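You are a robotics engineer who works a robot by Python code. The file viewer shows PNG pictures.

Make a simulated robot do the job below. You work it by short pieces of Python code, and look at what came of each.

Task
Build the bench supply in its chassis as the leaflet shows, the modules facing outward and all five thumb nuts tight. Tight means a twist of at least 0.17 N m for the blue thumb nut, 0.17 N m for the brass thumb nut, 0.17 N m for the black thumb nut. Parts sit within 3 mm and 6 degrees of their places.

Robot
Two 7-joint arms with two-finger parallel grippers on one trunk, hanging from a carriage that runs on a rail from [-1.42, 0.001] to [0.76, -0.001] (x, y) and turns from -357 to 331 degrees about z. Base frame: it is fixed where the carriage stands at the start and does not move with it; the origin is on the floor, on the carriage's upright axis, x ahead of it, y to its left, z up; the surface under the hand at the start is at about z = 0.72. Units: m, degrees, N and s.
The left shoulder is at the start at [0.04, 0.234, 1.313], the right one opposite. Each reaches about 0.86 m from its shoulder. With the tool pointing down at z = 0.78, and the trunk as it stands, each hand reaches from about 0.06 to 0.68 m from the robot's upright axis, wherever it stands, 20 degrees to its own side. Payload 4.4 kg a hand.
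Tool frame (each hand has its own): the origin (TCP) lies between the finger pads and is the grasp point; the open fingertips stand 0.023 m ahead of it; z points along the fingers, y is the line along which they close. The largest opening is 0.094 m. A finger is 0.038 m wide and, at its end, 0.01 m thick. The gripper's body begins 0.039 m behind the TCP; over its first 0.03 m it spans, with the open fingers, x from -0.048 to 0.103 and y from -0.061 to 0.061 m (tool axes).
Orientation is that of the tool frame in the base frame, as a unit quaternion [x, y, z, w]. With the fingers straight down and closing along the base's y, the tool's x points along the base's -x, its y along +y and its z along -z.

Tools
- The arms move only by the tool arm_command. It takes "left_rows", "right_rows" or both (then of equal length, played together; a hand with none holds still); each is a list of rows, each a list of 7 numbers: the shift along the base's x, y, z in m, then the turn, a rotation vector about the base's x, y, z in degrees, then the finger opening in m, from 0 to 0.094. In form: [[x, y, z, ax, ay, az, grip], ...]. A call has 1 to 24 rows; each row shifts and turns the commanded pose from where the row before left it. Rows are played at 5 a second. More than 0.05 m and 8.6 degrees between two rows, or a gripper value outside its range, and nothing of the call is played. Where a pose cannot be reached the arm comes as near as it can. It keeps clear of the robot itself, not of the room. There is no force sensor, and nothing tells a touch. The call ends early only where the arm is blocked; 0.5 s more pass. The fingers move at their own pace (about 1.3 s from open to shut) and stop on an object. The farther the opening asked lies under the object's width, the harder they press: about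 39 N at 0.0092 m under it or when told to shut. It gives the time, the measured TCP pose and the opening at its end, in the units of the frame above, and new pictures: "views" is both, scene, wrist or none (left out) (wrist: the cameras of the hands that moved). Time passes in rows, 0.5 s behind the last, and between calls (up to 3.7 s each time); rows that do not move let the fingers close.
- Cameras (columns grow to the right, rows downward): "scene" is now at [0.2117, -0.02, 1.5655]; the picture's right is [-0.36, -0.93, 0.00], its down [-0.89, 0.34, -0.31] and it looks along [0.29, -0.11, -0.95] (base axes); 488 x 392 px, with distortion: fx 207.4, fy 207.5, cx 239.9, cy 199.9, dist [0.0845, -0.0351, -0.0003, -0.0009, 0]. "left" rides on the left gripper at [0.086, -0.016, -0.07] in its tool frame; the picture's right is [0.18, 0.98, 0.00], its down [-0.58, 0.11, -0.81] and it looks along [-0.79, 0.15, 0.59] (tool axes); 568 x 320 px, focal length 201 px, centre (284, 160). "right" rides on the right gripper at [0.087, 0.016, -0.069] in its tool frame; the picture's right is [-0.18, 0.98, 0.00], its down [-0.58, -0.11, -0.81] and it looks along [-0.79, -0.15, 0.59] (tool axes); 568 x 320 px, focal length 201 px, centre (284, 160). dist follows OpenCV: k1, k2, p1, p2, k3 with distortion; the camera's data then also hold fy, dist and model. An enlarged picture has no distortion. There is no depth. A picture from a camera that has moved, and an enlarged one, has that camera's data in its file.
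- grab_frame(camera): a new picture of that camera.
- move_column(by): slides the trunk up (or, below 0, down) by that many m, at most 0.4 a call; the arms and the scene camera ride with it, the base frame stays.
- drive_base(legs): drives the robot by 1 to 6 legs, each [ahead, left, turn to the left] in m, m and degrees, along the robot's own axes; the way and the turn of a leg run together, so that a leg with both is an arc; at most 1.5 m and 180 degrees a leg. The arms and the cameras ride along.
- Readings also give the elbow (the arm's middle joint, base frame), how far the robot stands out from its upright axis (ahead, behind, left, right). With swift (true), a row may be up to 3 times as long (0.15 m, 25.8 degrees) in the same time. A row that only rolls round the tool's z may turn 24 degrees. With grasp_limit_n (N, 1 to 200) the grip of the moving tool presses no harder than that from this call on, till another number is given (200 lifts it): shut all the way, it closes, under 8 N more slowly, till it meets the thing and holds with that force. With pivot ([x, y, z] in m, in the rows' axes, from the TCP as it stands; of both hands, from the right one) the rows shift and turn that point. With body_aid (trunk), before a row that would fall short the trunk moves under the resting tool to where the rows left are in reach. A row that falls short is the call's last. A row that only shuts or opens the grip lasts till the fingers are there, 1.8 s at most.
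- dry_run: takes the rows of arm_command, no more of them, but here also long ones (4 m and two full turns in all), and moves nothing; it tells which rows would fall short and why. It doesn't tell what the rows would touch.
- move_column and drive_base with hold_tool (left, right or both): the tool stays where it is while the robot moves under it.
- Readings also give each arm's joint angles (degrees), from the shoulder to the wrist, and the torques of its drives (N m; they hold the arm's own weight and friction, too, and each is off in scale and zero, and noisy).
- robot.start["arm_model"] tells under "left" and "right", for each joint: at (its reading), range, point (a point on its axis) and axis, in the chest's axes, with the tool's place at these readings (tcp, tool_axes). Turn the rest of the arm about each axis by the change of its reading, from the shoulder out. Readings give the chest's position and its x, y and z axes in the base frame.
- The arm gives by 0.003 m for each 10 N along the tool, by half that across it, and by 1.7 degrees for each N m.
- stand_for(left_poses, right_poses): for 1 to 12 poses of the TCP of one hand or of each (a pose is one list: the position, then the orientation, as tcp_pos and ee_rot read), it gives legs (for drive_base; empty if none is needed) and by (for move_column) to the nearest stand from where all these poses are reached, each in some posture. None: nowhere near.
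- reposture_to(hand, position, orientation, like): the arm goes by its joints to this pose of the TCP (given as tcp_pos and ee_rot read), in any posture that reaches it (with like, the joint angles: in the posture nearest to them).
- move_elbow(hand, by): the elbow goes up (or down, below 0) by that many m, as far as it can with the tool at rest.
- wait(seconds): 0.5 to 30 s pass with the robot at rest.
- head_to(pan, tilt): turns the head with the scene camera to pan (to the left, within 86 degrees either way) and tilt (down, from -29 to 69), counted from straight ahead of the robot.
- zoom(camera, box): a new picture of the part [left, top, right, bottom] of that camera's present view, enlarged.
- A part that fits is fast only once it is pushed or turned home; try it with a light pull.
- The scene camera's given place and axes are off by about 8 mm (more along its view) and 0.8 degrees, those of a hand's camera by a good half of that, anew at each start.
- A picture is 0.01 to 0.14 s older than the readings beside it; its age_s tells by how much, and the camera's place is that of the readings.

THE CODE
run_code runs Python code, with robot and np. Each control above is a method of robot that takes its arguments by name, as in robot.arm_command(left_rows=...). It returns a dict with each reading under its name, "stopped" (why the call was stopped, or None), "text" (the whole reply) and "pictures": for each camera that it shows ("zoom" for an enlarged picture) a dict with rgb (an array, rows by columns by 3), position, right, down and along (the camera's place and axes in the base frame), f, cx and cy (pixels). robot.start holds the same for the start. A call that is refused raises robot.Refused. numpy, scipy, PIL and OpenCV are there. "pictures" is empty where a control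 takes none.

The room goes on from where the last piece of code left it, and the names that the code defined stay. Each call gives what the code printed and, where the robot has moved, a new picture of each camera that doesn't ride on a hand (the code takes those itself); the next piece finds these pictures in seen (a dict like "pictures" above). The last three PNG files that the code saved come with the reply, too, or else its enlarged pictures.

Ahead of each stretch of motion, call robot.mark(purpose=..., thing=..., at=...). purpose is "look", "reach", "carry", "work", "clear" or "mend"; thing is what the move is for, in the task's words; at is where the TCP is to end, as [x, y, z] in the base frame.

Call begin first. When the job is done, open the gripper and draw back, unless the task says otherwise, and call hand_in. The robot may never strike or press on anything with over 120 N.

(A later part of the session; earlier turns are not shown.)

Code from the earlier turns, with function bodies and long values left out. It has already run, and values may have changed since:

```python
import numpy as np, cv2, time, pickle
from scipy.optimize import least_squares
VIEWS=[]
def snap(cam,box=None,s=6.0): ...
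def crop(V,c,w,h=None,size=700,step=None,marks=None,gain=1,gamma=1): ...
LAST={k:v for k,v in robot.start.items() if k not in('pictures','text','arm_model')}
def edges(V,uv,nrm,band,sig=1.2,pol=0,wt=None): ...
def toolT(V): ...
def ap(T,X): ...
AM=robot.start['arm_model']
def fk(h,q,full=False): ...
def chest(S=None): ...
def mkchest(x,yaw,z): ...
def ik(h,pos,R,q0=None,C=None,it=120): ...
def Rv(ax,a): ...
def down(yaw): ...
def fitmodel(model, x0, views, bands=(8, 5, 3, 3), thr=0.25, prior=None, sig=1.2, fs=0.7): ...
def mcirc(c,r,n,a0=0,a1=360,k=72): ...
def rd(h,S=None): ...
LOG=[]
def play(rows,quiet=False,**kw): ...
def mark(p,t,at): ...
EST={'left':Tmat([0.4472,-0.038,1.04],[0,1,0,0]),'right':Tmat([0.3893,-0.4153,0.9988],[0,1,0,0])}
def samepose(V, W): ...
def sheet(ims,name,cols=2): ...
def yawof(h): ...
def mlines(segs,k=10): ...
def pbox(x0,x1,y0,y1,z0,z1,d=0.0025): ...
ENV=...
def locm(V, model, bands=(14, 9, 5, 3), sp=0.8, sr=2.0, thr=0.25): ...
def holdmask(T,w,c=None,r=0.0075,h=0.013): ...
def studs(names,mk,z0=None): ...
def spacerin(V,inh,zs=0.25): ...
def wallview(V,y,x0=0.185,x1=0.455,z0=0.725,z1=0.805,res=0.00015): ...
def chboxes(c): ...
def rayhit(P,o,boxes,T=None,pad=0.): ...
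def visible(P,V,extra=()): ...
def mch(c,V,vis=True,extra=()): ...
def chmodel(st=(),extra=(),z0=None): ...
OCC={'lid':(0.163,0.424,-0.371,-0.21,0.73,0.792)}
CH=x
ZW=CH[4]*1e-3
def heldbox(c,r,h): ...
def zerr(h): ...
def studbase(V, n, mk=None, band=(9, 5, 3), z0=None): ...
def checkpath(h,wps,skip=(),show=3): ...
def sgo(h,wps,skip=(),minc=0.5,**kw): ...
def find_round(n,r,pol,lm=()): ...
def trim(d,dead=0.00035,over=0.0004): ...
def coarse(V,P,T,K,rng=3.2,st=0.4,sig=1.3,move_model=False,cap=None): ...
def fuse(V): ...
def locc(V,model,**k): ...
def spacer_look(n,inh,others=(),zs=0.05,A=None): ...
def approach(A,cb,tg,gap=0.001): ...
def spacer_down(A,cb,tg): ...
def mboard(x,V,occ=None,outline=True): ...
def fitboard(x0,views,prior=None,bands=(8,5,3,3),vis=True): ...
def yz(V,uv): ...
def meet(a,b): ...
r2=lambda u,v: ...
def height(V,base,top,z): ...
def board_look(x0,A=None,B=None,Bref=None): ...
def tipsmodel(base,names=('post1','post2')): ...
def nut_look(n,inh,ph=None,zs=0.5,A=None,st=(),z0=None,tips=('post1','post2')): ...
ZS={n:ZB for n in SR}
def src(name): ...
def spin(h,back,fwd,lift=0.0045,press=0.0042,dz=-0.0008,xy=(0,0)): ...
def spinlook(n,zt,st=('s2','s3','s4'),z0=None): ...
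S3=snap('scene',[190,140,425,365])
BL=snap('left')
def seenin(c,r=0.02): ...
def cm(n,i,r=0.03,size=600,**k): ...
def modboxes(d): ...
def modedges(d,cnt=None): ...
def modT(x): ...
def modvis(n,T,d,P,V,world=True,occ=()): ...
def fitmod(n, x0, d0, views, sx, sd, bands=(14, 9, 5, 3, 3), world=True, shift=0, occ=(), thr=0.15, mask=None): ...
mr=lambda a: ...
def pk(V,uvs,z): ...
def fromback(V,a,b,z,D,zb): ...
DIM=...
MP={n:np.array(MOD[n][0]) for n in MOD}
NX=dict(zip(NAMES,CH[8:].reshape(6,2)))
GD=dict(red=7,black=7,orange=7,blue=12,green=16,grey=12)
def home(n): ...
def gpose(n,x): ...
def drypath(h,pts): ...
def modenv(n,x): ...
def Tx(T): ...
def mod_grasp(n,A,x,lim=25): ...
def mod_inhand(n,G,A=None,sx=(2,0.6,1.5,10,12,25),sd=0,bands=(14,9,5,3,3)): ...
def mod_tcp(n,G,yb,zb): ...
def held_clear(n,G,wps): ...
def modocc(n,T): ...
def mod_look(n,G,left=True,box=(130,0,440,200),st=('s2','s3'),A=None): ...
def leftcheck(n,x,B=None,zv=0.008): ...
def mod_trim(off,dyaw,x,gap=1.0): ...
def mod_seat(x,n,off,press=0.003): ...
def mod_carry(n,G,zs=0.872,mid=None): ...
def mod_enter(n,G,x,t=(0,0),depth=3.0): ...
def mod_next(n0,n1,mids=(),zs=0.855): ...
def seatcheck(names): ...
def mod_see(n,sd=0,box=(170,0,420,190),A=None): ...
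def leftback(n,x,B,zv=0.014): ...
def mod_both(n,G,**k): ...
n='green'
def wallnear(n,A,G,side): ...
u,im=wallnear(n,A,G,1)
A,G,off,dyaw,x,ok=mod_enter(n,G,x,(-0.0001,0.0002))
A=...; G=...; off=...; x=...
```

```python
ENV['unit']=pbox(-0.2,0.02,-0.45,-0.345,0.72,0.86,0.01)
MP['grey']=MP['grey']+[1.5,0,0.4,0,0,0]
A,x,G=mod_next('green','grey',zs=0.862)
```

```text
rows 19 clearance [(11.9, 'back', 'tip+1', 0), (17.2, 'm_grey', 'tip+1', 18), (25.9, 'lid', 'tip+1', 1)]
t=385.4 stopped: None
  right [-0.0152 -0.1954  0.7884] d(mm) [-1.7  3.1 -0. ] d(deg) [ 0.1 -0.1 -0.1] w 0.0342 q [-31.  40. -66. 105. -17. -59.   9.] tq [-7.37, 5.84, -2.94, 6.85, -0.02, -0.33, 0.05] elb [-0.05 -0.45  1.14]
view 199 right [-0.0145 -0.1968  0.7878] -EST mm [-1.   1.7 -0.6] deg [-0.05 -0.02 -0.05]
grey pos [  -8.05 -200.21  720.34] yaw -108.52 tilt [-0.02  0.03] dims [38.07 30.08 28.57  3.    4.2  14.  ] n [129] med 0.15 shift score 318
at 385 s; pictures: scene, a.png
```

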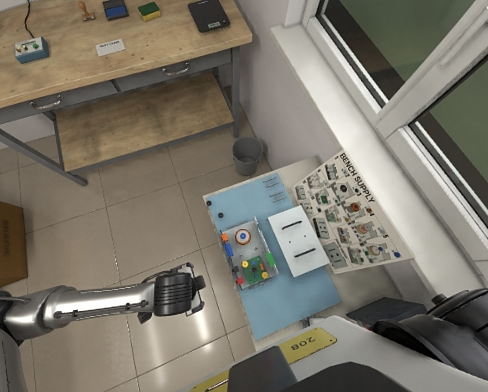

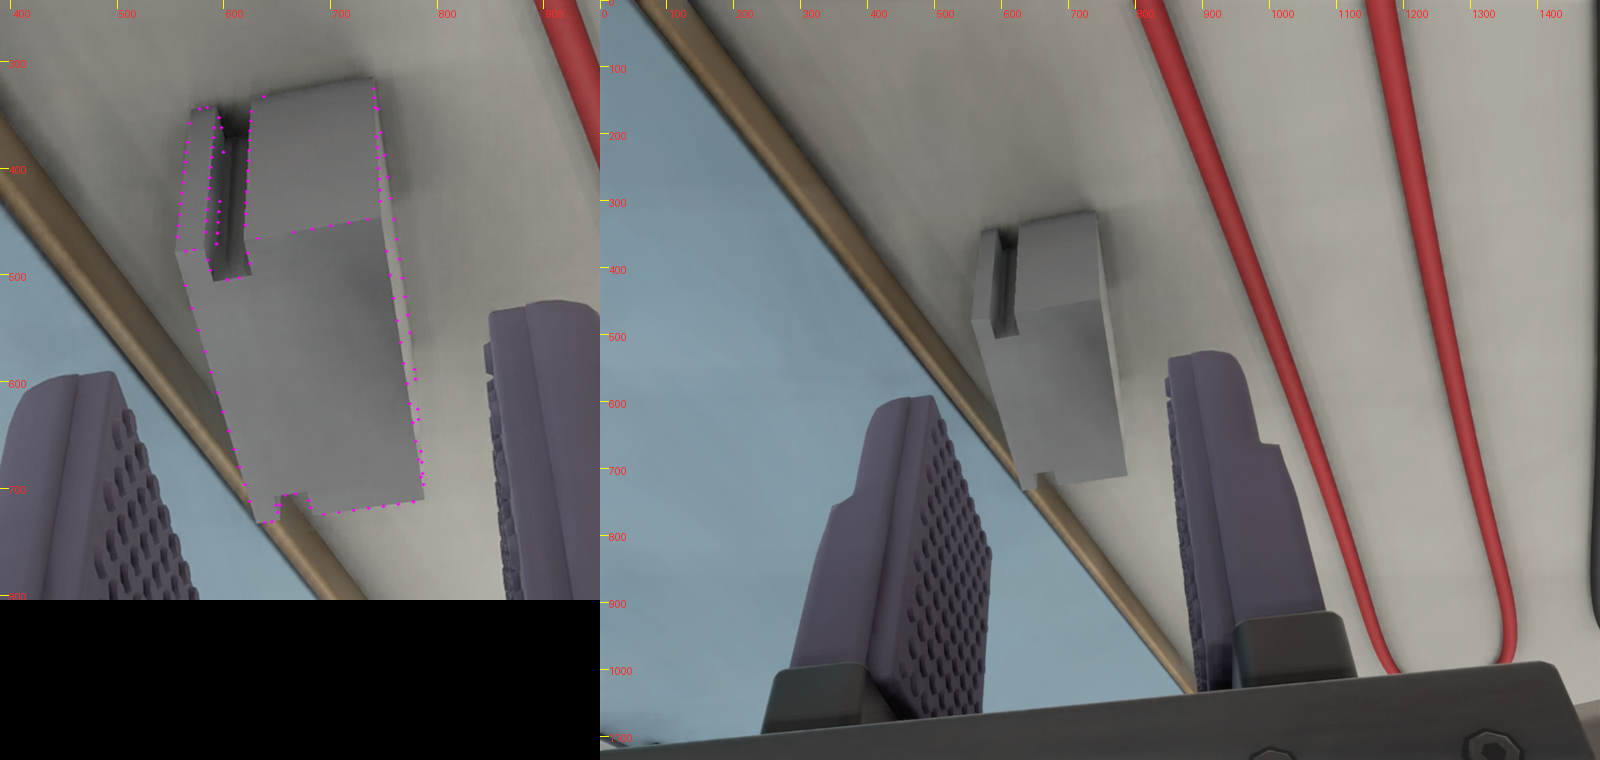

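```python
GD['grey']=9;n='grey';G=mod_grasp(n,A,x)
A,x,G,im=mod_inhand(n,G)
assert abs(LAST['right_width']-0.0205)<0.0015
EST['right'][:3,3]+=[-0.0016,0.0016,0.0003]
r=mod_carry(n,G,zs=0.878,mid=(0.18,-0.17))
A,G,off,dyaw,x=mod_both(n,G);u,im=wallnear(n,A,G,-1);im.save('c.png')
```

```text
move [  1.3  -1.6 -24.4] dyaw 0.4
rows 5 clearance [(8.9, 'mat', 'tip-1', 4), (20.5, 'table', 'tip+1', 4), (51.9, 'unit', 'cam', 3)]
t=386.4 stopped: None
  right [-0.0133 -0.1969  0.7652] d(mm) [-0.7  2.8  1.2] d(deg) [ 0.1 -0.1 -0.3] w 0.0342 q [-30.  39. -66. 100. -16. -56.   9.] tq [-7.07, 4.98, -2.77, 6.11, -0.1, -0.15, 0.11] elb [-0.05 -0.45  1.14]
t=387.7 stopped: None
  right [-0.0138 -0.197   0.7652] d(mm) [-1.2  2.7  1.2] d(deg) [-0.1 -0.1  0.1] w 0.02 q [-29.  39. -67. 100. -16. -56.  10.] tq [-7.71, 4.95, -2.48, 6.14, -0.15, -0.3, 0.1] elb [-0.04 -0.44  1.14]
grey pos [  -9.06 -200.66  721.61] yaw -108.50 tilt [-0.48 -0.01] dims [38.  30.  28.5  3.   4.2 14. ] n [77] med 0.40 shift 
 in hand: centre top [ 0.5   0.32 14.69] rot [0.1  0.46 0.03]
held clearance [(np.float64(2.9), 'back'), (np.float64(36.5), 'post2'), (np.float64(38.1), 'm_green')]
rows 18 clearance [(22.9, 'back', 'tip-1', 17), (44.1, 'post2', 'tip+1', 12), (45.0, 'lid', 'tip-1', 17)]
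t=391.6 stopped: None
  right [ 0.3958 -0.1533  0.8439] d(mm) [ 0.8  0.9 -0.1] d(deg) [ 0.1  0.1 -0.1] w 0.02 q [ -0.  16. -32.  97.  14. -88.  33.] tq [7.07, 1.23, 1.19, 8.62, -0.18, -0.26, 0.07] elb [ 0.12 -0.32  1.05]
grey pos [ 395.87 -159.81  799.5 ] yaw 180.02 tilt [-0.08 -0.03] dims [38.  30.  28.5  3.   4.2 14. ] n [76] med 0.16 shift 
 in hand: centre top [-0.42  0.08 15.72] rot [ 0.08 -0.09 -0.1 ]
locm 201 [ 0.62  1.01 -0.27  0.03 -0.96  2.04] n 17 med 0.57
view 201 right [ 0.3962 -0.1543  0.843 ] -EST mm [ 1.2 -0.1 -1. ] deg [ 0.    0.06 -0.04]
NEED mm [-2.37  0.34] bottom over wall 1.01 over seat 31.18 dyaw -0.06 tilt [-0.08 -0.03]
locm 202 [-1.38  1.64 -1.02 -0.75  1.87  2.94] n 255 med 0.2
 left: need x -1.81, height diff 0.62 res 0.13
wall shift y 0.05 x 0.09 res 0.24 n 32
at 392 s; pictures: scene, a.png, b.png, c.png
```

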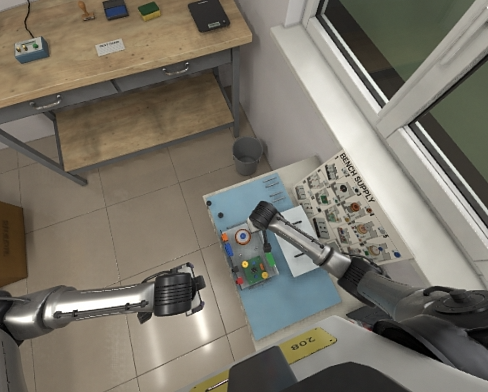

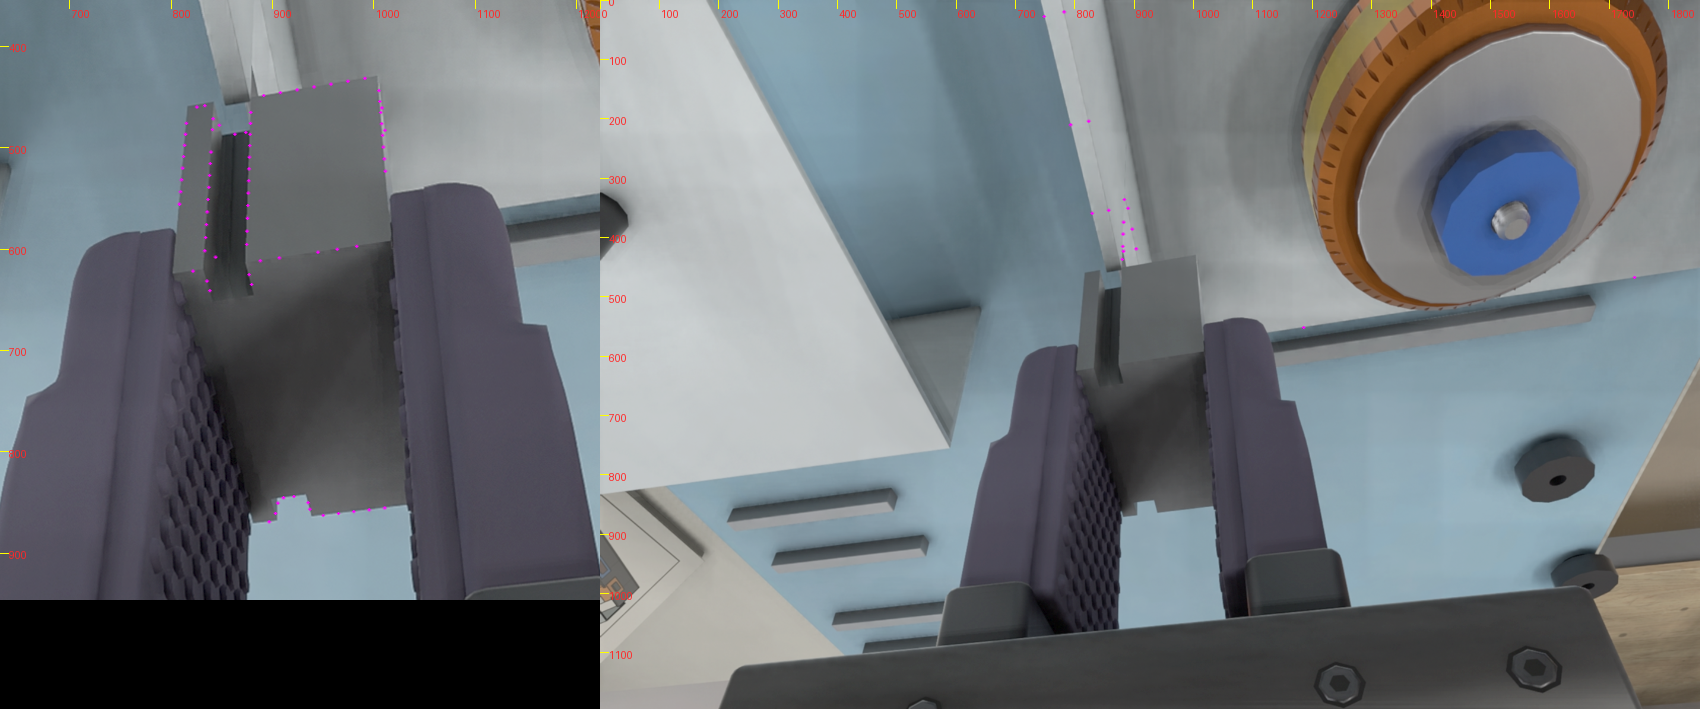

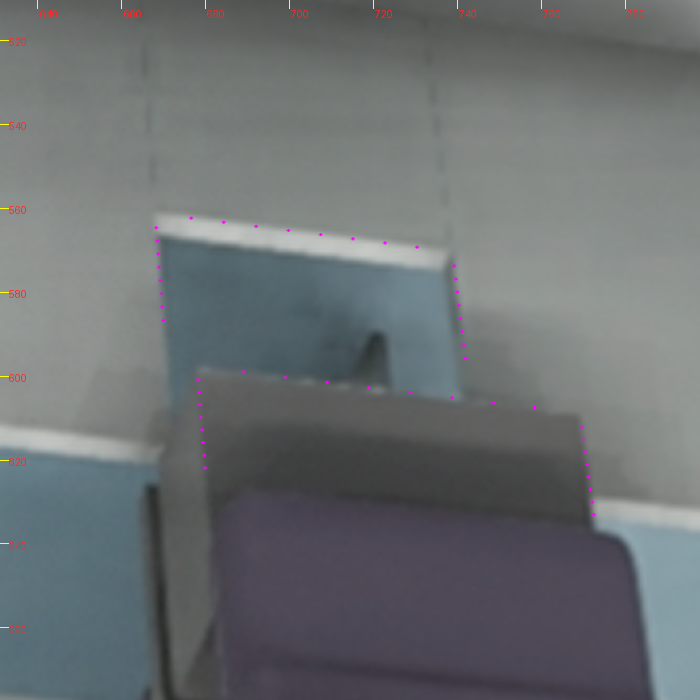

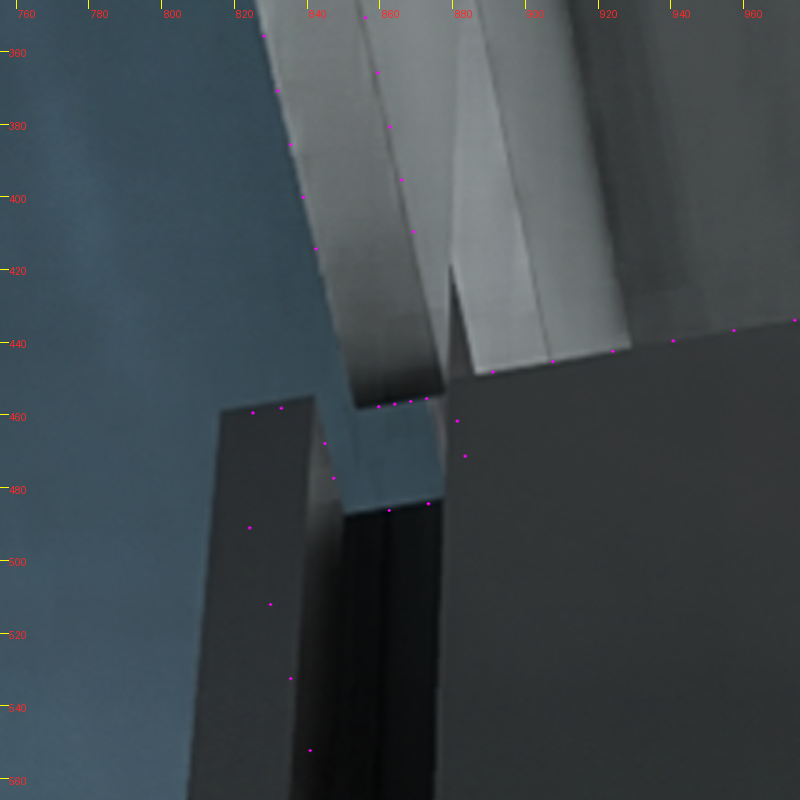

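```python
r=play({'right':[[-0.001,0.0001,0,0,0,0,0],[-0.0007,0.0001,0,0,0,0,0]]})
A,G,off,dyaw,x=mod_both(n,G);u,im=wallnear(n,A,G,-1);im.save('a.png')
```

```text
t=392.3 stopped: None
  right [ 0.3933 -0.1523  0.8443] d(mm) [-0.   1.7  0.3] d(deg) [ 0.1  0.1 -0.1] w 0.02 q [ -0.  16. -33.  97.  14. -88.  33.] tq [6.65, 1.28, 1.21, 8.51, -0.09, -0.17, 0.12] elb [ 0.12 -0.33  1.05]
grey pos [ 394.13 -159.1   799.33] yaw -179.94 tilt [-0.08 -0.01] dims [38.  30.  28.5  3.   4.2 14. ] n [75] med 0.11 shift 
 in hand: centre top [-0.43  0.08 15.73] rot [ 0.12 -0.09 -0.1 ]
locm 203 [-2.1   1.35  2.82 -0.6  -1.35  1.79] n 17 med 0.68
view 203 right [ 0.3925 -0.1532  0.8453] -EST mm [-0.8  0.8  1.3] deg [0.04 0.08 0.01]
NEED mm [ 1.35 -0.83] bottom over wall 3.24 over seat 33.41 dyaw -0.12 tilt [-0.07 -0.01]
locm 204 [-1.38  1.65 -1.03 -0.79  1.89  3.14] n 257 med 0.21
 left: need x 0.27, height diff -1.36 res 0.34
wall shift y 0.05 x -0.31 res 0.20 n 32
at 392 s; pictures: scene, b.png, a.png
```

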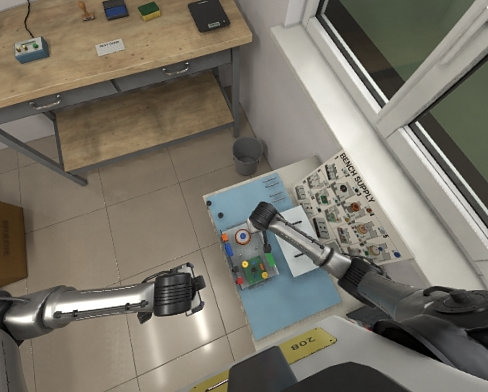

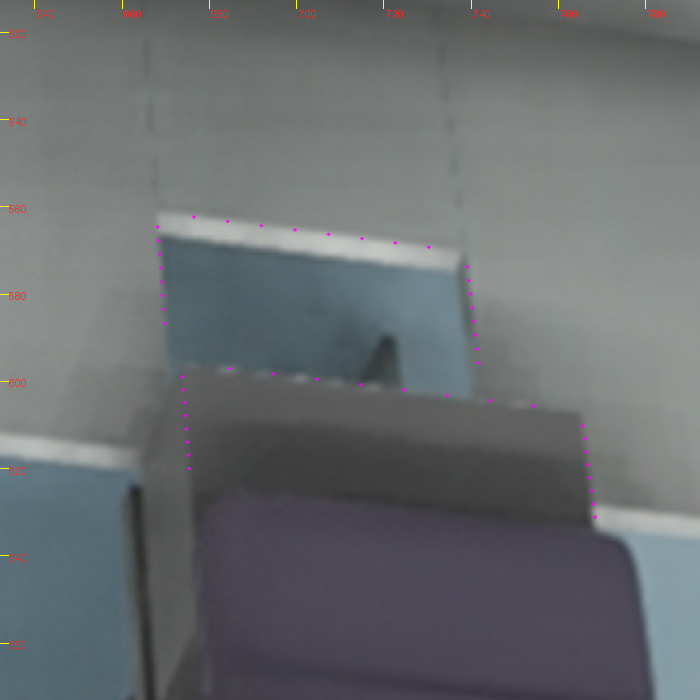

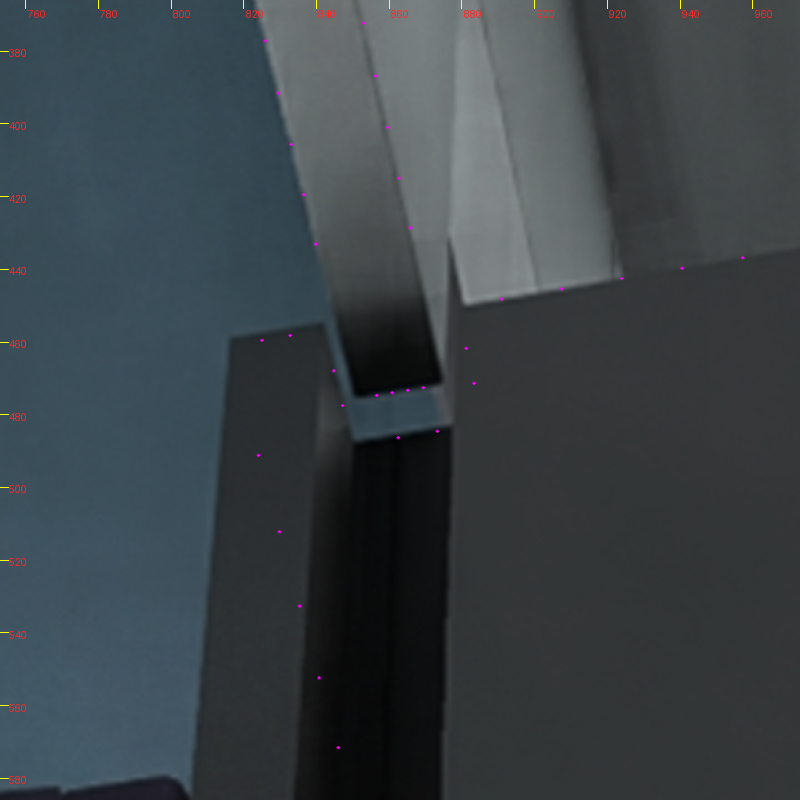

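```python
x[2]=CH[4]+1.7
A,G,off,dyaw,x,ok=mod_enter(n,G,x,(0.0001,-0.0004));print(ok,zerr('right'))
u,im=wallnear(n,A,G,-1);im.save('b.png')
```

```text
t=393.1 stopped: None
  right [ 0.3946 -0.1527  0.8414] d(mm) [1.2 1.7 2.1] d(deg) [ 0.1 -0.  -0.1] w 0.02 q [ -0.  16. -33.  97.  14. -88.  33.] tq [6.31, 1.46, 1.51, 7.93, -0.1, -0.21, 0.04] elb [ 0.12 -0.32  1.05]
grey pos [ 394.4  -159.63  796.22] yaw -179.95 tilt [-0.05 -0.06] dims [38.  30.  28.5  3.   4.2 14. ] n [75] med 0.10 shift 
 in hand: centre top [-0.44  0.07 15.74] rot [ 0.11 -0.1  -0.11]
locm 205 [-1.11  1.2   1.02 -0.74 -0.57  1.41] n 12 med 0.75
view 205 right [ 0.3927 -0.1542  0.8417] -EST mm [-0.7  0.2  2.4] deg [ 0.07  0.04 -0.04]
NEED mm [1.1  0.16] bottom over wall -0.32 over seat 29.85 dyaw -0.06 tilt [-0.04 -0.06]
False 2.0962266134629814
wall shift y 0.02 x -0.04 res 0.25 n 31
at 393 s; pictures: scene, a.png, b.png
```

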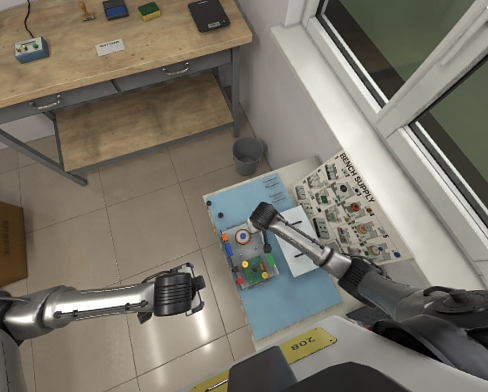

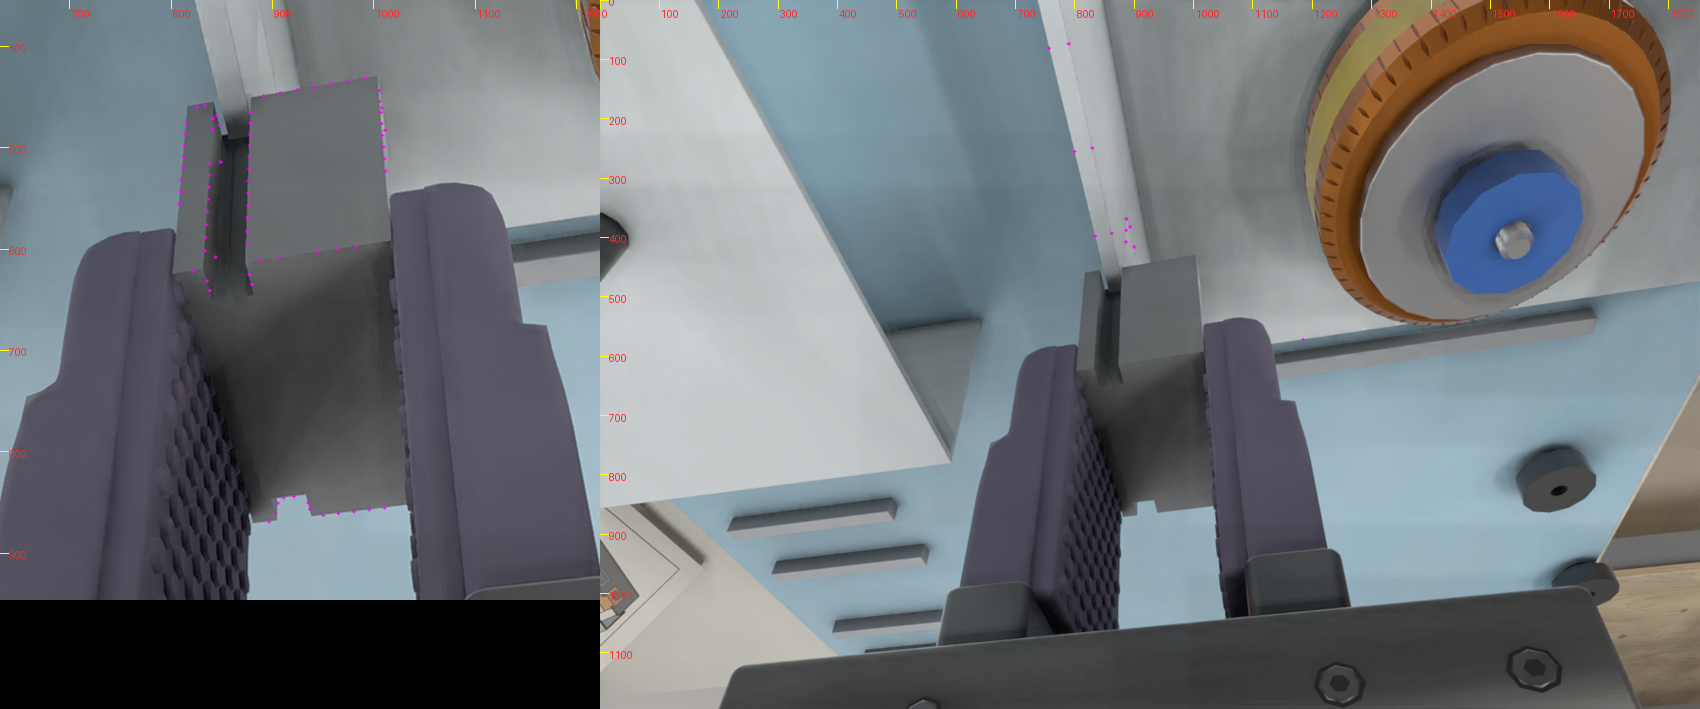

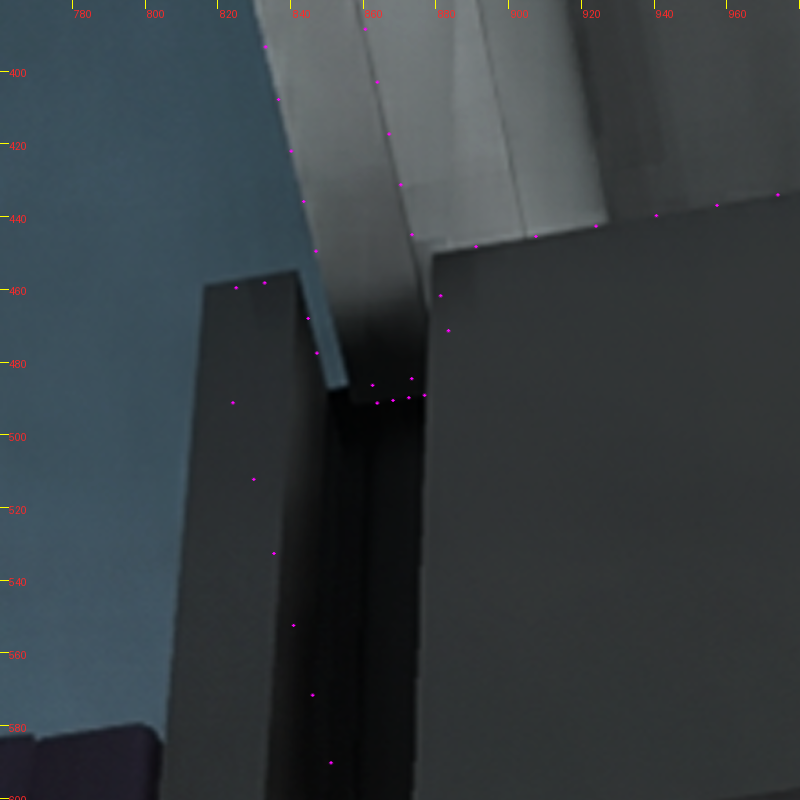

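```python
B=snap('left',[190,50,400,175]);samepose(B,BL);locm(B,tipsmodel(chmodel(['s2','s3'],modocc(n,modT(x)),z0=ZS)),bands=(5,4,3));leftback(n,x,B).save('b.png')
print([(l['time'],l['right_tcp_pos'],l['right_joint torques'][3]) for l in LOG[-4:]])
```

```text
locm 206 [-1.37  1.68 -1.06 -0.77  1.81  3.23] n 252 med 0.21
 left: need x 0.42, height diff -1.23 res 0.12
[(387.7, [-0.0138, -0.197, 0.7652], 6.14), (391.6, [0.3958, -0.1533, 0.8439], 8.62), (392.3, [0.3933, -0.1523, 0.8443], 8.51), (393.1, [0.3946, -0.1527, 0.8414], 7.93)]
at 393 s; pictures: b.png
```

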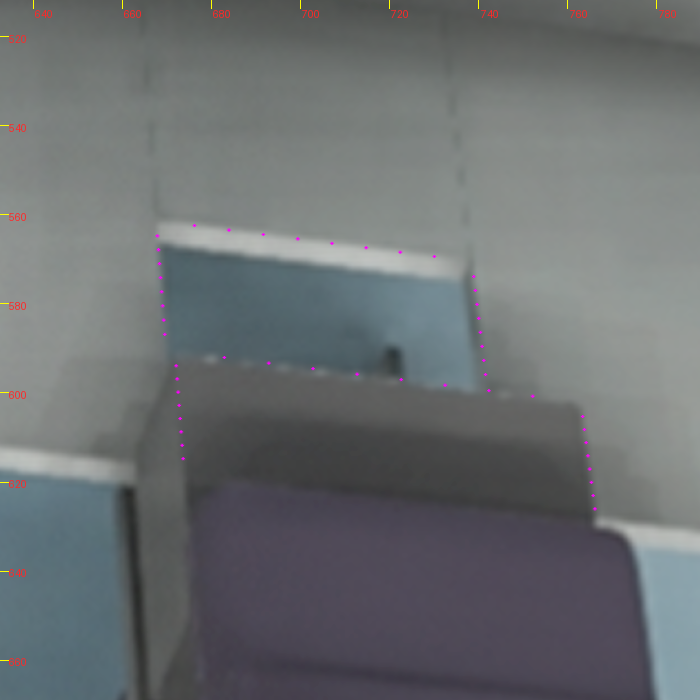

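```python
z0=rd('right')[2,3]
r=play({'right':[[0.0002,0,-0.002,0,0,0,0],[0,0,-0.002,0,0,0,0]]});dz=(z0-rd('right')[2,3])*1e3;print(dz,zerr('right'))
if dz>2.8:
    x[2]=CH[4]-1.8-dz
    mark('work',n+' module',EST['right'][:3,3]-[0,0,0.023]);r=mod_seat(x,n,np.zeros(3),press=0.0005)
A,G,off,dyaw,x=mod_both(n,G)
```

```text
t=393.9 stopped: None
  right [ 0.3935 -0.1544  0.8361] d(mm) [-0.1  0.   0.8] d(deg) [ 0.   0.1 -0.1] w 0.02 q [ -0.  16. -33.  96.  14. -87.  33.] tq [6.96, 1.14, 1.19, 7.8, 0.01, -0.21, -0.04] elb [ 0.12 -0.33  1.05]
5.300000000000082 0.7962266134629026
t=395.0 stopped: None
  right [ 0.3936 -0.1534  0.8139] d(mm) [-0.   1.   2.2] d(deg) [-0.   0.  -0.1] w 0.02 q [  0.  16. -33.  91.  13. -83.  32.] tq [6.77, 1.38, 1.22, 7.93, -0.14, -0.15, 0.13] elb [ 0.12 -0.32  1.05]
zerr 2.2
grey pos [ 394.48 -159.55  768.9 ] yaw -179.96 tilt [-0.07 -0.11] dims [38.  30.  28.5  3.   4.2 14. ] n [57] med 0.16 shift 
 in hand: centre top [-0.44  0.09 15.74] rot [ 0.07 -0.15 -0.1 ]
locm 207 [-0.9   0.19 -0.9  -0.03 -0.68  3.51] n 22 med 0.54
view 207 right [ 0.394  -0.154   0.8129] -EST mm [0.3 0.4 1.2] deg [-0.    0.05  0.07]
NEED mm [-0.16  0.  ] bottom over wall -29.13 over seat 1.04 dyaw -0.17 tilt [-0.07 -0.1 ]
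locm 208 [-1.51  1.67 -1.06 -0.91  1.63  3.21] n 226 med 0.21
 left: need x 0.08, height diff -0.01 res 0.36
at 395 s; pictures: scene, a.png, b.png
```

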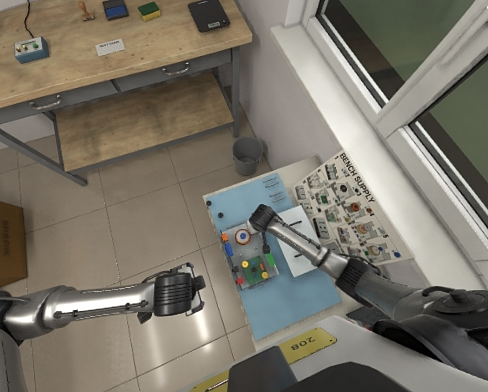

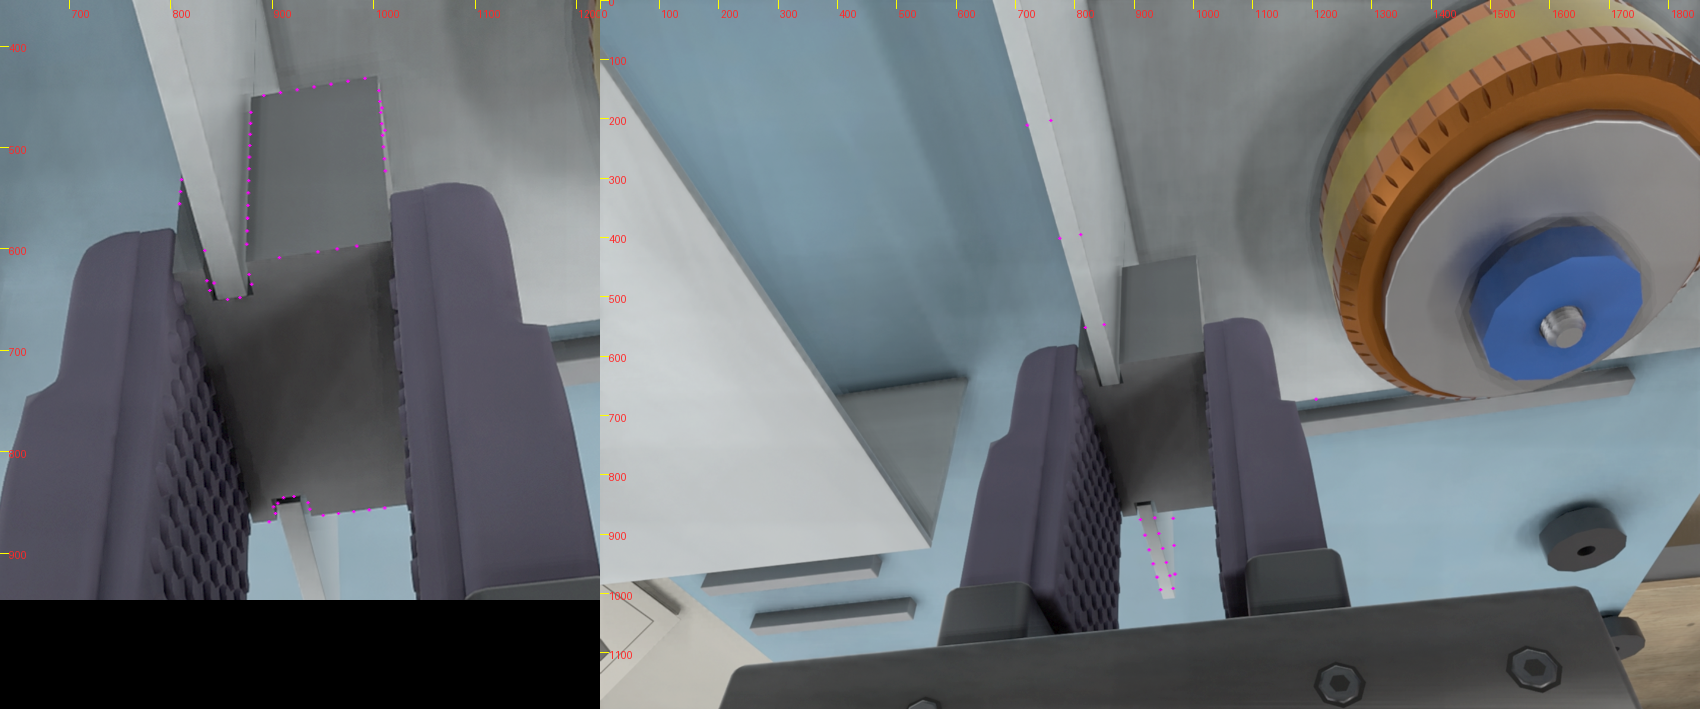

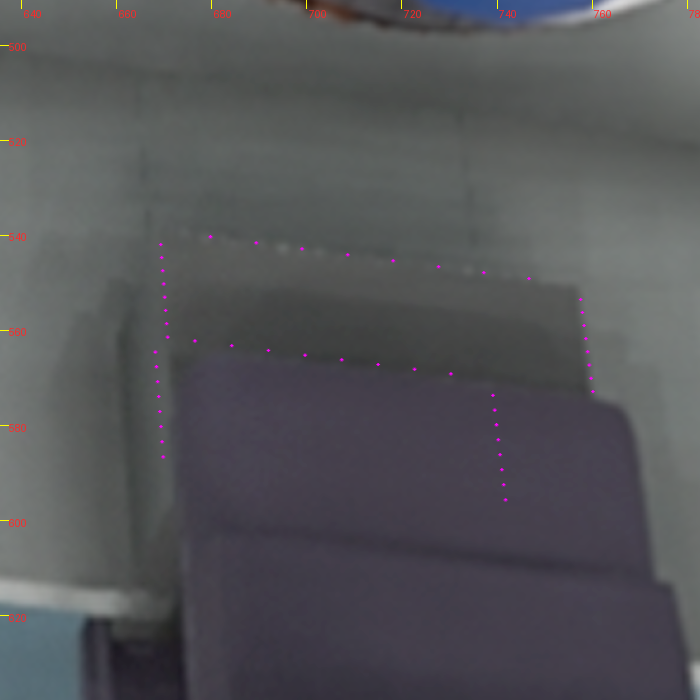

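```python
print(LAST['left_joint angles'],AM['left']['range'],LAST['left_elbow'],LAST['right_joint angles'],LAST['chest position'])
for h in('left','right'):
    P,Rt,pts,axs=fk(h,LAST[h+'_joint angles'],True);print(h,np.round(ap(chest(),pts),3).tolist(),np.round(ap(chest(),P),3))
def ikn(h,pos,R,C,q0):
    q=np.array(q0,float)
    q,e=ik(h,pos,R,q0=q,C=C,it=200);return q,e
def lidR(h,tilt):return Rv([0,1,0],tilt)@down(-90) if h=='left' else Rv([0,1,0],-tilt)@down(90)
print(lidR('left',12)[:,2],lidR('right',12)[:,2])
qL=np.array(LAST['left_joint angles']);qR=np.array([5,25,-70,90,10,-70,10.])
for x0,hd,z0 in((0.1,-30,1.36),(0.15,-30,1.36),(0.1,-45,1.413),(0.15,-45,1.413),(0.2,-45,1.413),(0.2,-60,1.413),(0.25,-60,1.413),(0.3,-90,1.413)):
    C=mkchest(x0,hd,z0);o=[]
    for h,q0,ps in(('left',qL,[(0.353,-0.291,0.829),(0.379,-0.081,0.837),(0.379,-0.081,0.91)]),('right',qR,[(0.233,-0.291,0.829),(0.259,-0.081,0.837),(0.259,-0.081,0.91)])):
        for p in ps:
            q,e=ikn(h,p,lidR(h,12),C,q0);el=ap(C,fk(h,q,True)[2][3]);o.append('%s e%.0f el%s'%(np.round(q).astype(int).tolist(),e*1e3,np.round(el,2).tolist()))
    print(x0,hd,z0);print('  L',*o[:3]);print('  R',*o[3:])
```

```text
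[54.3, 38.5, -106.0, 139.4, 42.9, -88.3, 15.9] [[-66.0, 170.0], [-23.0, 147.0], [-147.0, 147.0], [2.0, 144.0], [-164.0, 164.0], [-115.0, 115.0], [-172.0, 172.0]] [0.3437, 0.4444, 1.2238] [0.0, 15.5, -33.1, 91.2, 13.2, -82.8, 32.3] [0.0551, 0.0001, 1.4129]
left [[0.095, 0.161, 1.413], [0.095, 0.234, 1.413], [0.167, 0.304, 1.362], [0.344, 0.444, 1.224], [0.336, 0.338, 1.198], [0.276, 0.125, 1.193], [0.276, 0.125, 1.138]] [0.276 0.125 1.031]
right [[0.095, -0.161, 1.413], [0.095, -0.234, 1.413], [0.095, -0.264, 1.305], [0.121, -0.318, 1.047], [0.209, -0.271, 1.004], [0.394, -0.153, 0.976], [0.394, -0.153, 0.921]] [ 0.394 -0.153  0.814]
[-0.2079  0.     -0.9781] [ 0.2079  0.     -0.9781]
0.1 -30 1.36
  L [45, -3, -92, 67, 59, -72, 13] e0 el[0.45, 0.01, 1.09] [43, 29, -98, 105, 52, -69, 22] e0 el[0.53, 0.2, 1.11] [47, 32, -95, 116, 56, -77, 27] e0 el[0.55, 0.21, 1.13]
  R [24, 48, -85, 117, 19, -65, -39] e0 el[-0.02, -0.5, 1.11] [19, 20, -92, 112, 7, -86, -27] e0 el[0.07, -0.37, 1.02] [21, 20, -91, 124, 10, -98, -26] e0 el[0.08, -0.37, 1.02]
0.15 -30 1.36
  L [42, -5, -93, 70, 55, -73, 19] e0 el[0.48, 0.01, 1.08] [39, 27, -99, 108, 47, -72, 29] e0 el[0.56, 0.2, 1.09] [44, 28, -96, 120, 50, -80, 34] e0 el[0.58, 0.2, 1.11]
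  R [19, 53, -87, 121, 13, -63, -36] e0 el[-0.0, -0.51, 1.13] [15, 24, -95, 117, 2, -87, -25] e0 el[0.08, -0.37, 1.02] [17, 23, -94, 129, 4, -99, -25] e0 el[0.09, -0.38, 1.02]
0.1 -45 1.413
  L [41, 9, -91, 70, 57, -63, 20] e0 el[0.49, -0.02, 1.13] [36, 38, -98, 103, 45, -58, 31] e0 el[0.57, 0.16, 1.16] [40, 43, -96, 116, 47, -66, 35] e0 el[0.59, 0.17, 1.18]
  R [30, 34, -92, 101, 24, -59, -52] e0 el[-0.05, -0.44, 1.13] [21, 13, -98, 98, 10, -76, -37] e0 el[0.02, -0.32, 1.06] [23, 14, -96, 111, 12, -88, -37] e0 el[0.02, -0.34, 1.07]
0.15 -45 1.413
  L [39, 6, -91, 71, 53, -65, 25] e0 el[0.52, -0.02, 1.12] [32, 35, -98, 105, 40, -62, 37] e0 el[0.6, 0.15, 1.14] [36, 38, -97, 119, 42, -70, 42] e0 el[0.62, 0.16, 1.16]
  R [28, 40, -93, 106, 20, -57, -50] e0 el[-0.04, -0.45, 1.14] [18, 18, -100, 104, 5, -76, -35] e0 el[0.03, -0.33, 1.06] [20, 19, -99, 117, 7, -88, -35] e0 el[0.03, -0.34, 1.07]
0.2 -45 1.413
  L [36, 3, -92, 72, 49, -66, 30] e0 el[0.54, -0.03, 1.11] [29, 30, -99, 106, 34, -65, 43] e0 el[0.62, 0.14, 1.11] [33, 33, -98, 120, 37, -74, 47] e0 el[0.64, 0.14, 1.13]
  R [24, 46, -94, 109, 15, -55, -48] e0 el[-0.03, -0.45, 1.15] [14, 23, -102, 108, 0, -76, -34] e0 el[0.04, -0.34, 1.07] [16, 24, -101, 122, 1, -88, -34] e0 el[0.04, -0.35, 1.07]
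0.2 -60 1.413
  L [35, 15, -89, 83, 47, -64, 42] e0 el[0.59, -0.07, 1.11] [24, 39, -97, 111, 27, -62, 56] e0 el[0.66, 0.08, 1.13] [27, 42, -97, 125, 29, -71, 60] e0 el[0.69, 0.08, 1.15]
  R [33, 36, -98, 104, 24, -56, -63] e0 el[-0.07, -0.4, 1.14] [19, 19, -106, 106, 5, -74, -45] e0 el[-0.01, -0.3, 1.07] [21, 20, -105, 120, 7, -86, -45] e0 el[-0.01, -0.31, 1.07]
0.25 -60 1.413
  L [33, 10, -89, 81, 43, -66, 46] e0 el[0.61, -0.08, 1.1] [21, 33, -97, 110, 23, -66, 60] e0 el[0.68, 0.07, 1.1] [24, 35, -97, 124, 25, -76, 64] e0 el[0.7, 0.06, 1.12]
  R [31, 43, -99, 107, 21, -53, -62] e0 el[-0.06, -0.39, 1.16] [17, 26, -107, 111, 0, -73, -44] e0 el[-0.01, -0.3, 1.07] [18, 27, -106, 124, 2, -85, -45] e0 el[-0.01, -0.31, 1.08]
0.3 -90 1.413
  L [26, 27, -83, 96, 33, -63, 73] e0 el[0.68, -0.19, 1.1] [7, 35, -92, 114, 6, -66, 91] e0 el[0.73, -0.08, 1.09] [10, 38, -94, 128, 7, -78, 93] e0 el[0.74, -0.09, 1.1]
  R [43, 27, -108, 97, 38, -51, -90] e0 el[-0.08, -0.27, 1.16] [27, 25, -116, 111, 9, -67, -68] e0 el[-0.07, -0.19, 1.09] [28, 27, -114, 125, 11, -78, -68] e0 el[-0.08, -0.19, 1.1]
at 395 s; pictures: none, as the robot has not moved
```

```python
src41=r'''
# lid frame: origin on the top face's centre; d = L, Wd, Hs, t, hole y, hole r, handle x, handle z, bar r, bar half length
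def lidgeo(d,V,T):
    L,Wd,Hs,t,hy,hr,hx,hz,rb,hl=np.array(d)*1e-3;a,b=L/2,Wd/2;S=[];o=ap(np.linalg.inv(T),V.pose()[0])
    for s in(1,-1):
        S+=[([-a,s*b,0],[a,s*b,0]),([-a+t,s*b,-t],[a-t,s*b,-t]),([s*a,-b,0],[s*a,b,0]),([s*a,-b,-Hs],[s*a,b,-Hs]),([s*(a-t),-b,-Hs],[s*(a-t),b,-Hs])]
        for q in(1,-1):S+=[([s*a,q*b,0],[s*a,q*b,-Hs]),([s*(a-t),q*b,-t],[s*(a-t),q*b,-Hs])]
    P,Tn=mlines(S,14);P=[P];Tn=[Tn]
    for s in(1,-1):
        p,tt=mcirc(np.array([0,s*hy,0]),hr,[0,0,1],k=16);P.append(p);Tn.append(tt)
        c=np.array([s*hx,0,hz]);v=o-c;v[1]=0;D=np.linalg.norm(v);v/=D;w=np.array([v[2],0,-v[0]]);k=rb/D
        for q in(1,-1):
            e=c+rb*(k*v+q*np.sqrt(1-k*k)*w);p,tt=mlines([(e-[0,hl,0],e+[0,hl,0])],12);P.append(p);Tn.append(tt)
    return ap(T,np.vstack(P)),np.vstack(Tn)@T[:3,:3].T
def lidboxes(d,handles=True):
    L,Wd,Hs,t,hy,hr,hx,hz,rb,hl=np.array(d)*1e-3;a,b=L/2,Wd/2
    B=[(-a,a,-b,b,-t,0),(-a,-a+t,-b,b,-Hs,0),(a-t,a,-b,b,-Hs,0)];H=[(s*hx-rb*0.6,s*hx+rb*0.6,-0.05,0.05,hz-rb*0.6,hz+rb*0.6) for s in(1,-1)]+[(s*hx-rb,s*hx+rb,q*0.046-0.008,q*0.046+0.008,0,hz) for s in(1,-1) for q in(1,-1)]
    return B+H if handles else B
def lidvis(d,V,T,P):
    sv=OCC.pop('lid',None)
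    try:return visible(P,V)&~rayhit(P,V.pose()[0],lidboxes(d),T,pad=-0.00015)
    finally:
        if sv is not None:OCC['lid']=sv
def fitlid(x0,d0,views,sx,sd,bands=(10,6,4,3),shift=0,thr=0.12):
    v=np.r_[x0,d0,np.zeros(2*len(views))].astype(float);v0=v.copy();sg=np.r_[sx,sd,np.repeat(np.broadcast_to(shift,len(views)),2)].astype(float);fr=sg>0
    for bd in bands:
        Dd=[]
        for j,V in enumerate(views):
            T=modT(v);Q,Tn=lidgeo(v[6:16],V,T);k=lidvis(v[6:16],V,T,Q);q=V.proj(Q);t=V.proj(Q+1e-4*Tn)-q;q=q+v[16+2*j:18+2*j];N=np.stack([t[:,1],-t[:,0]],1);N/=np.linalg.norm(N,axis=1,keepdims=True)+1e-12
            sc=1.2/np.linalg.norm(V.pose()[0]-T[:3,3]);e,m=edges(V,np.clip(q,-50,5000),N,max(2.0,min(bd,bd*sc/6)),sig=1.2)
            if k.sum():k&=m>max(0.15,thr*np.percentile(m[k],70))
            Dd.append((V,e,N,k))
        def f(u):
            w=v.copy();w[fr]=u;T=modT(w);r=np.concatenate([((V.proj(lidgeo(w[6:16],V,T)[0][k])+w[16+2*j:18+2*j]-e[k])*N[k]).sum(1) for j,(V,e,N,k) in enumerate(Dd)]);fs=max(0.7,bd/5)
            return np.r_[np.sign(r)*fs*np.sqrt(np.log1p((r/fs)**2)),(u-v0[fr])/sg[fr]]
        so=least_squares(f,v[fr]);v[fr]=so.x
    mk=[V.proj(lidgeo(v[6:16],V,modT(v))[0][k])+v[16+2*j:18+2*j] for j,(V,e,N,k) in enumerate(Dd)]
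    print('lid pos',np.round(v[:3],2),'yaw %.2f'%np.degrees(v[3]*1e-3),'tilt',np.round(np.degrees(v[4:6]*1e-3),2),'dims',np.round(v[6:16],2),'n',[int(k.sum()) for *_,k in Dd],'med %.2f'%np.median(np.abs(so.fun)),'shift',np.round(v[16:],1) if np.any(shift) else '')
    return v[:6],v[6:16],mk
'''
exec(src41)
B=snap('left',[190,50,400,200]);samepose(B,BL);locm(B,tipsmodel(chmodel(['s2','s3'],(),z0=ZS)),bands=(5,4,3))
sv=dict(OCC)
for k_ in list(OCC):
    if k_.startswith('m_'):OCC.pop(k_)
S3.dp=np.zeros(6);coarse_=None
try:
    P_,T_,K_=tipsmodel(chmodel([],(),z0=ZS))(S3);print(K_.sum())
except Exception as e:print(e)
OCC.update(sv)
vs=[S3,VIEWS[77],B,VIEWS[190],VIEWS[207],VIEWS[142],VIEWS[7]]
LX,LD,mk=fitlid([293.3,-291,792,mr(-0.4),0,0],[259,161,60.4,2,35,3.4,60,29,4.7,32],vs,[5,5,1,30,0,0],[2,2,1,.5,.5,.5,1,2,1,0],shift=[4,4,3,4,4,4,6],bands=(16,10,6,4,3))
ims=[crop(V,(q.max(0)+q.min(0))/2,np.ptp(q,axis=0).max()*1.15+20,size=650,marks=[q],gamma=0.9) for V,q in zip(vs,mk) if len(q)]
sheet(ims[:6],'a.png',3);ims[-1].save('b.png')
```

```text
locm 209 [-1.52  1.68 -1.03 -0.89  1.59  3.18] n 222 med 0.18
372
lid pos [ 293.34 -291.34  791.57] yaw -0.27 tilt [0. 0.] dims [258.37 159.94  59.6    1.96  35.05   3.35  60.02  29.61   3.8   32.  ] n [170, 149, 61, 47, 41, 68, 33] med 0.17 shift [ 0.2  0.8  0.7  0.6 -0.5 -0.  -0.9 -1.  -1.1  0.1 -4.9  1.5  2.4 -2.6]
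at 395 s; pictures: a.png, b.png
```

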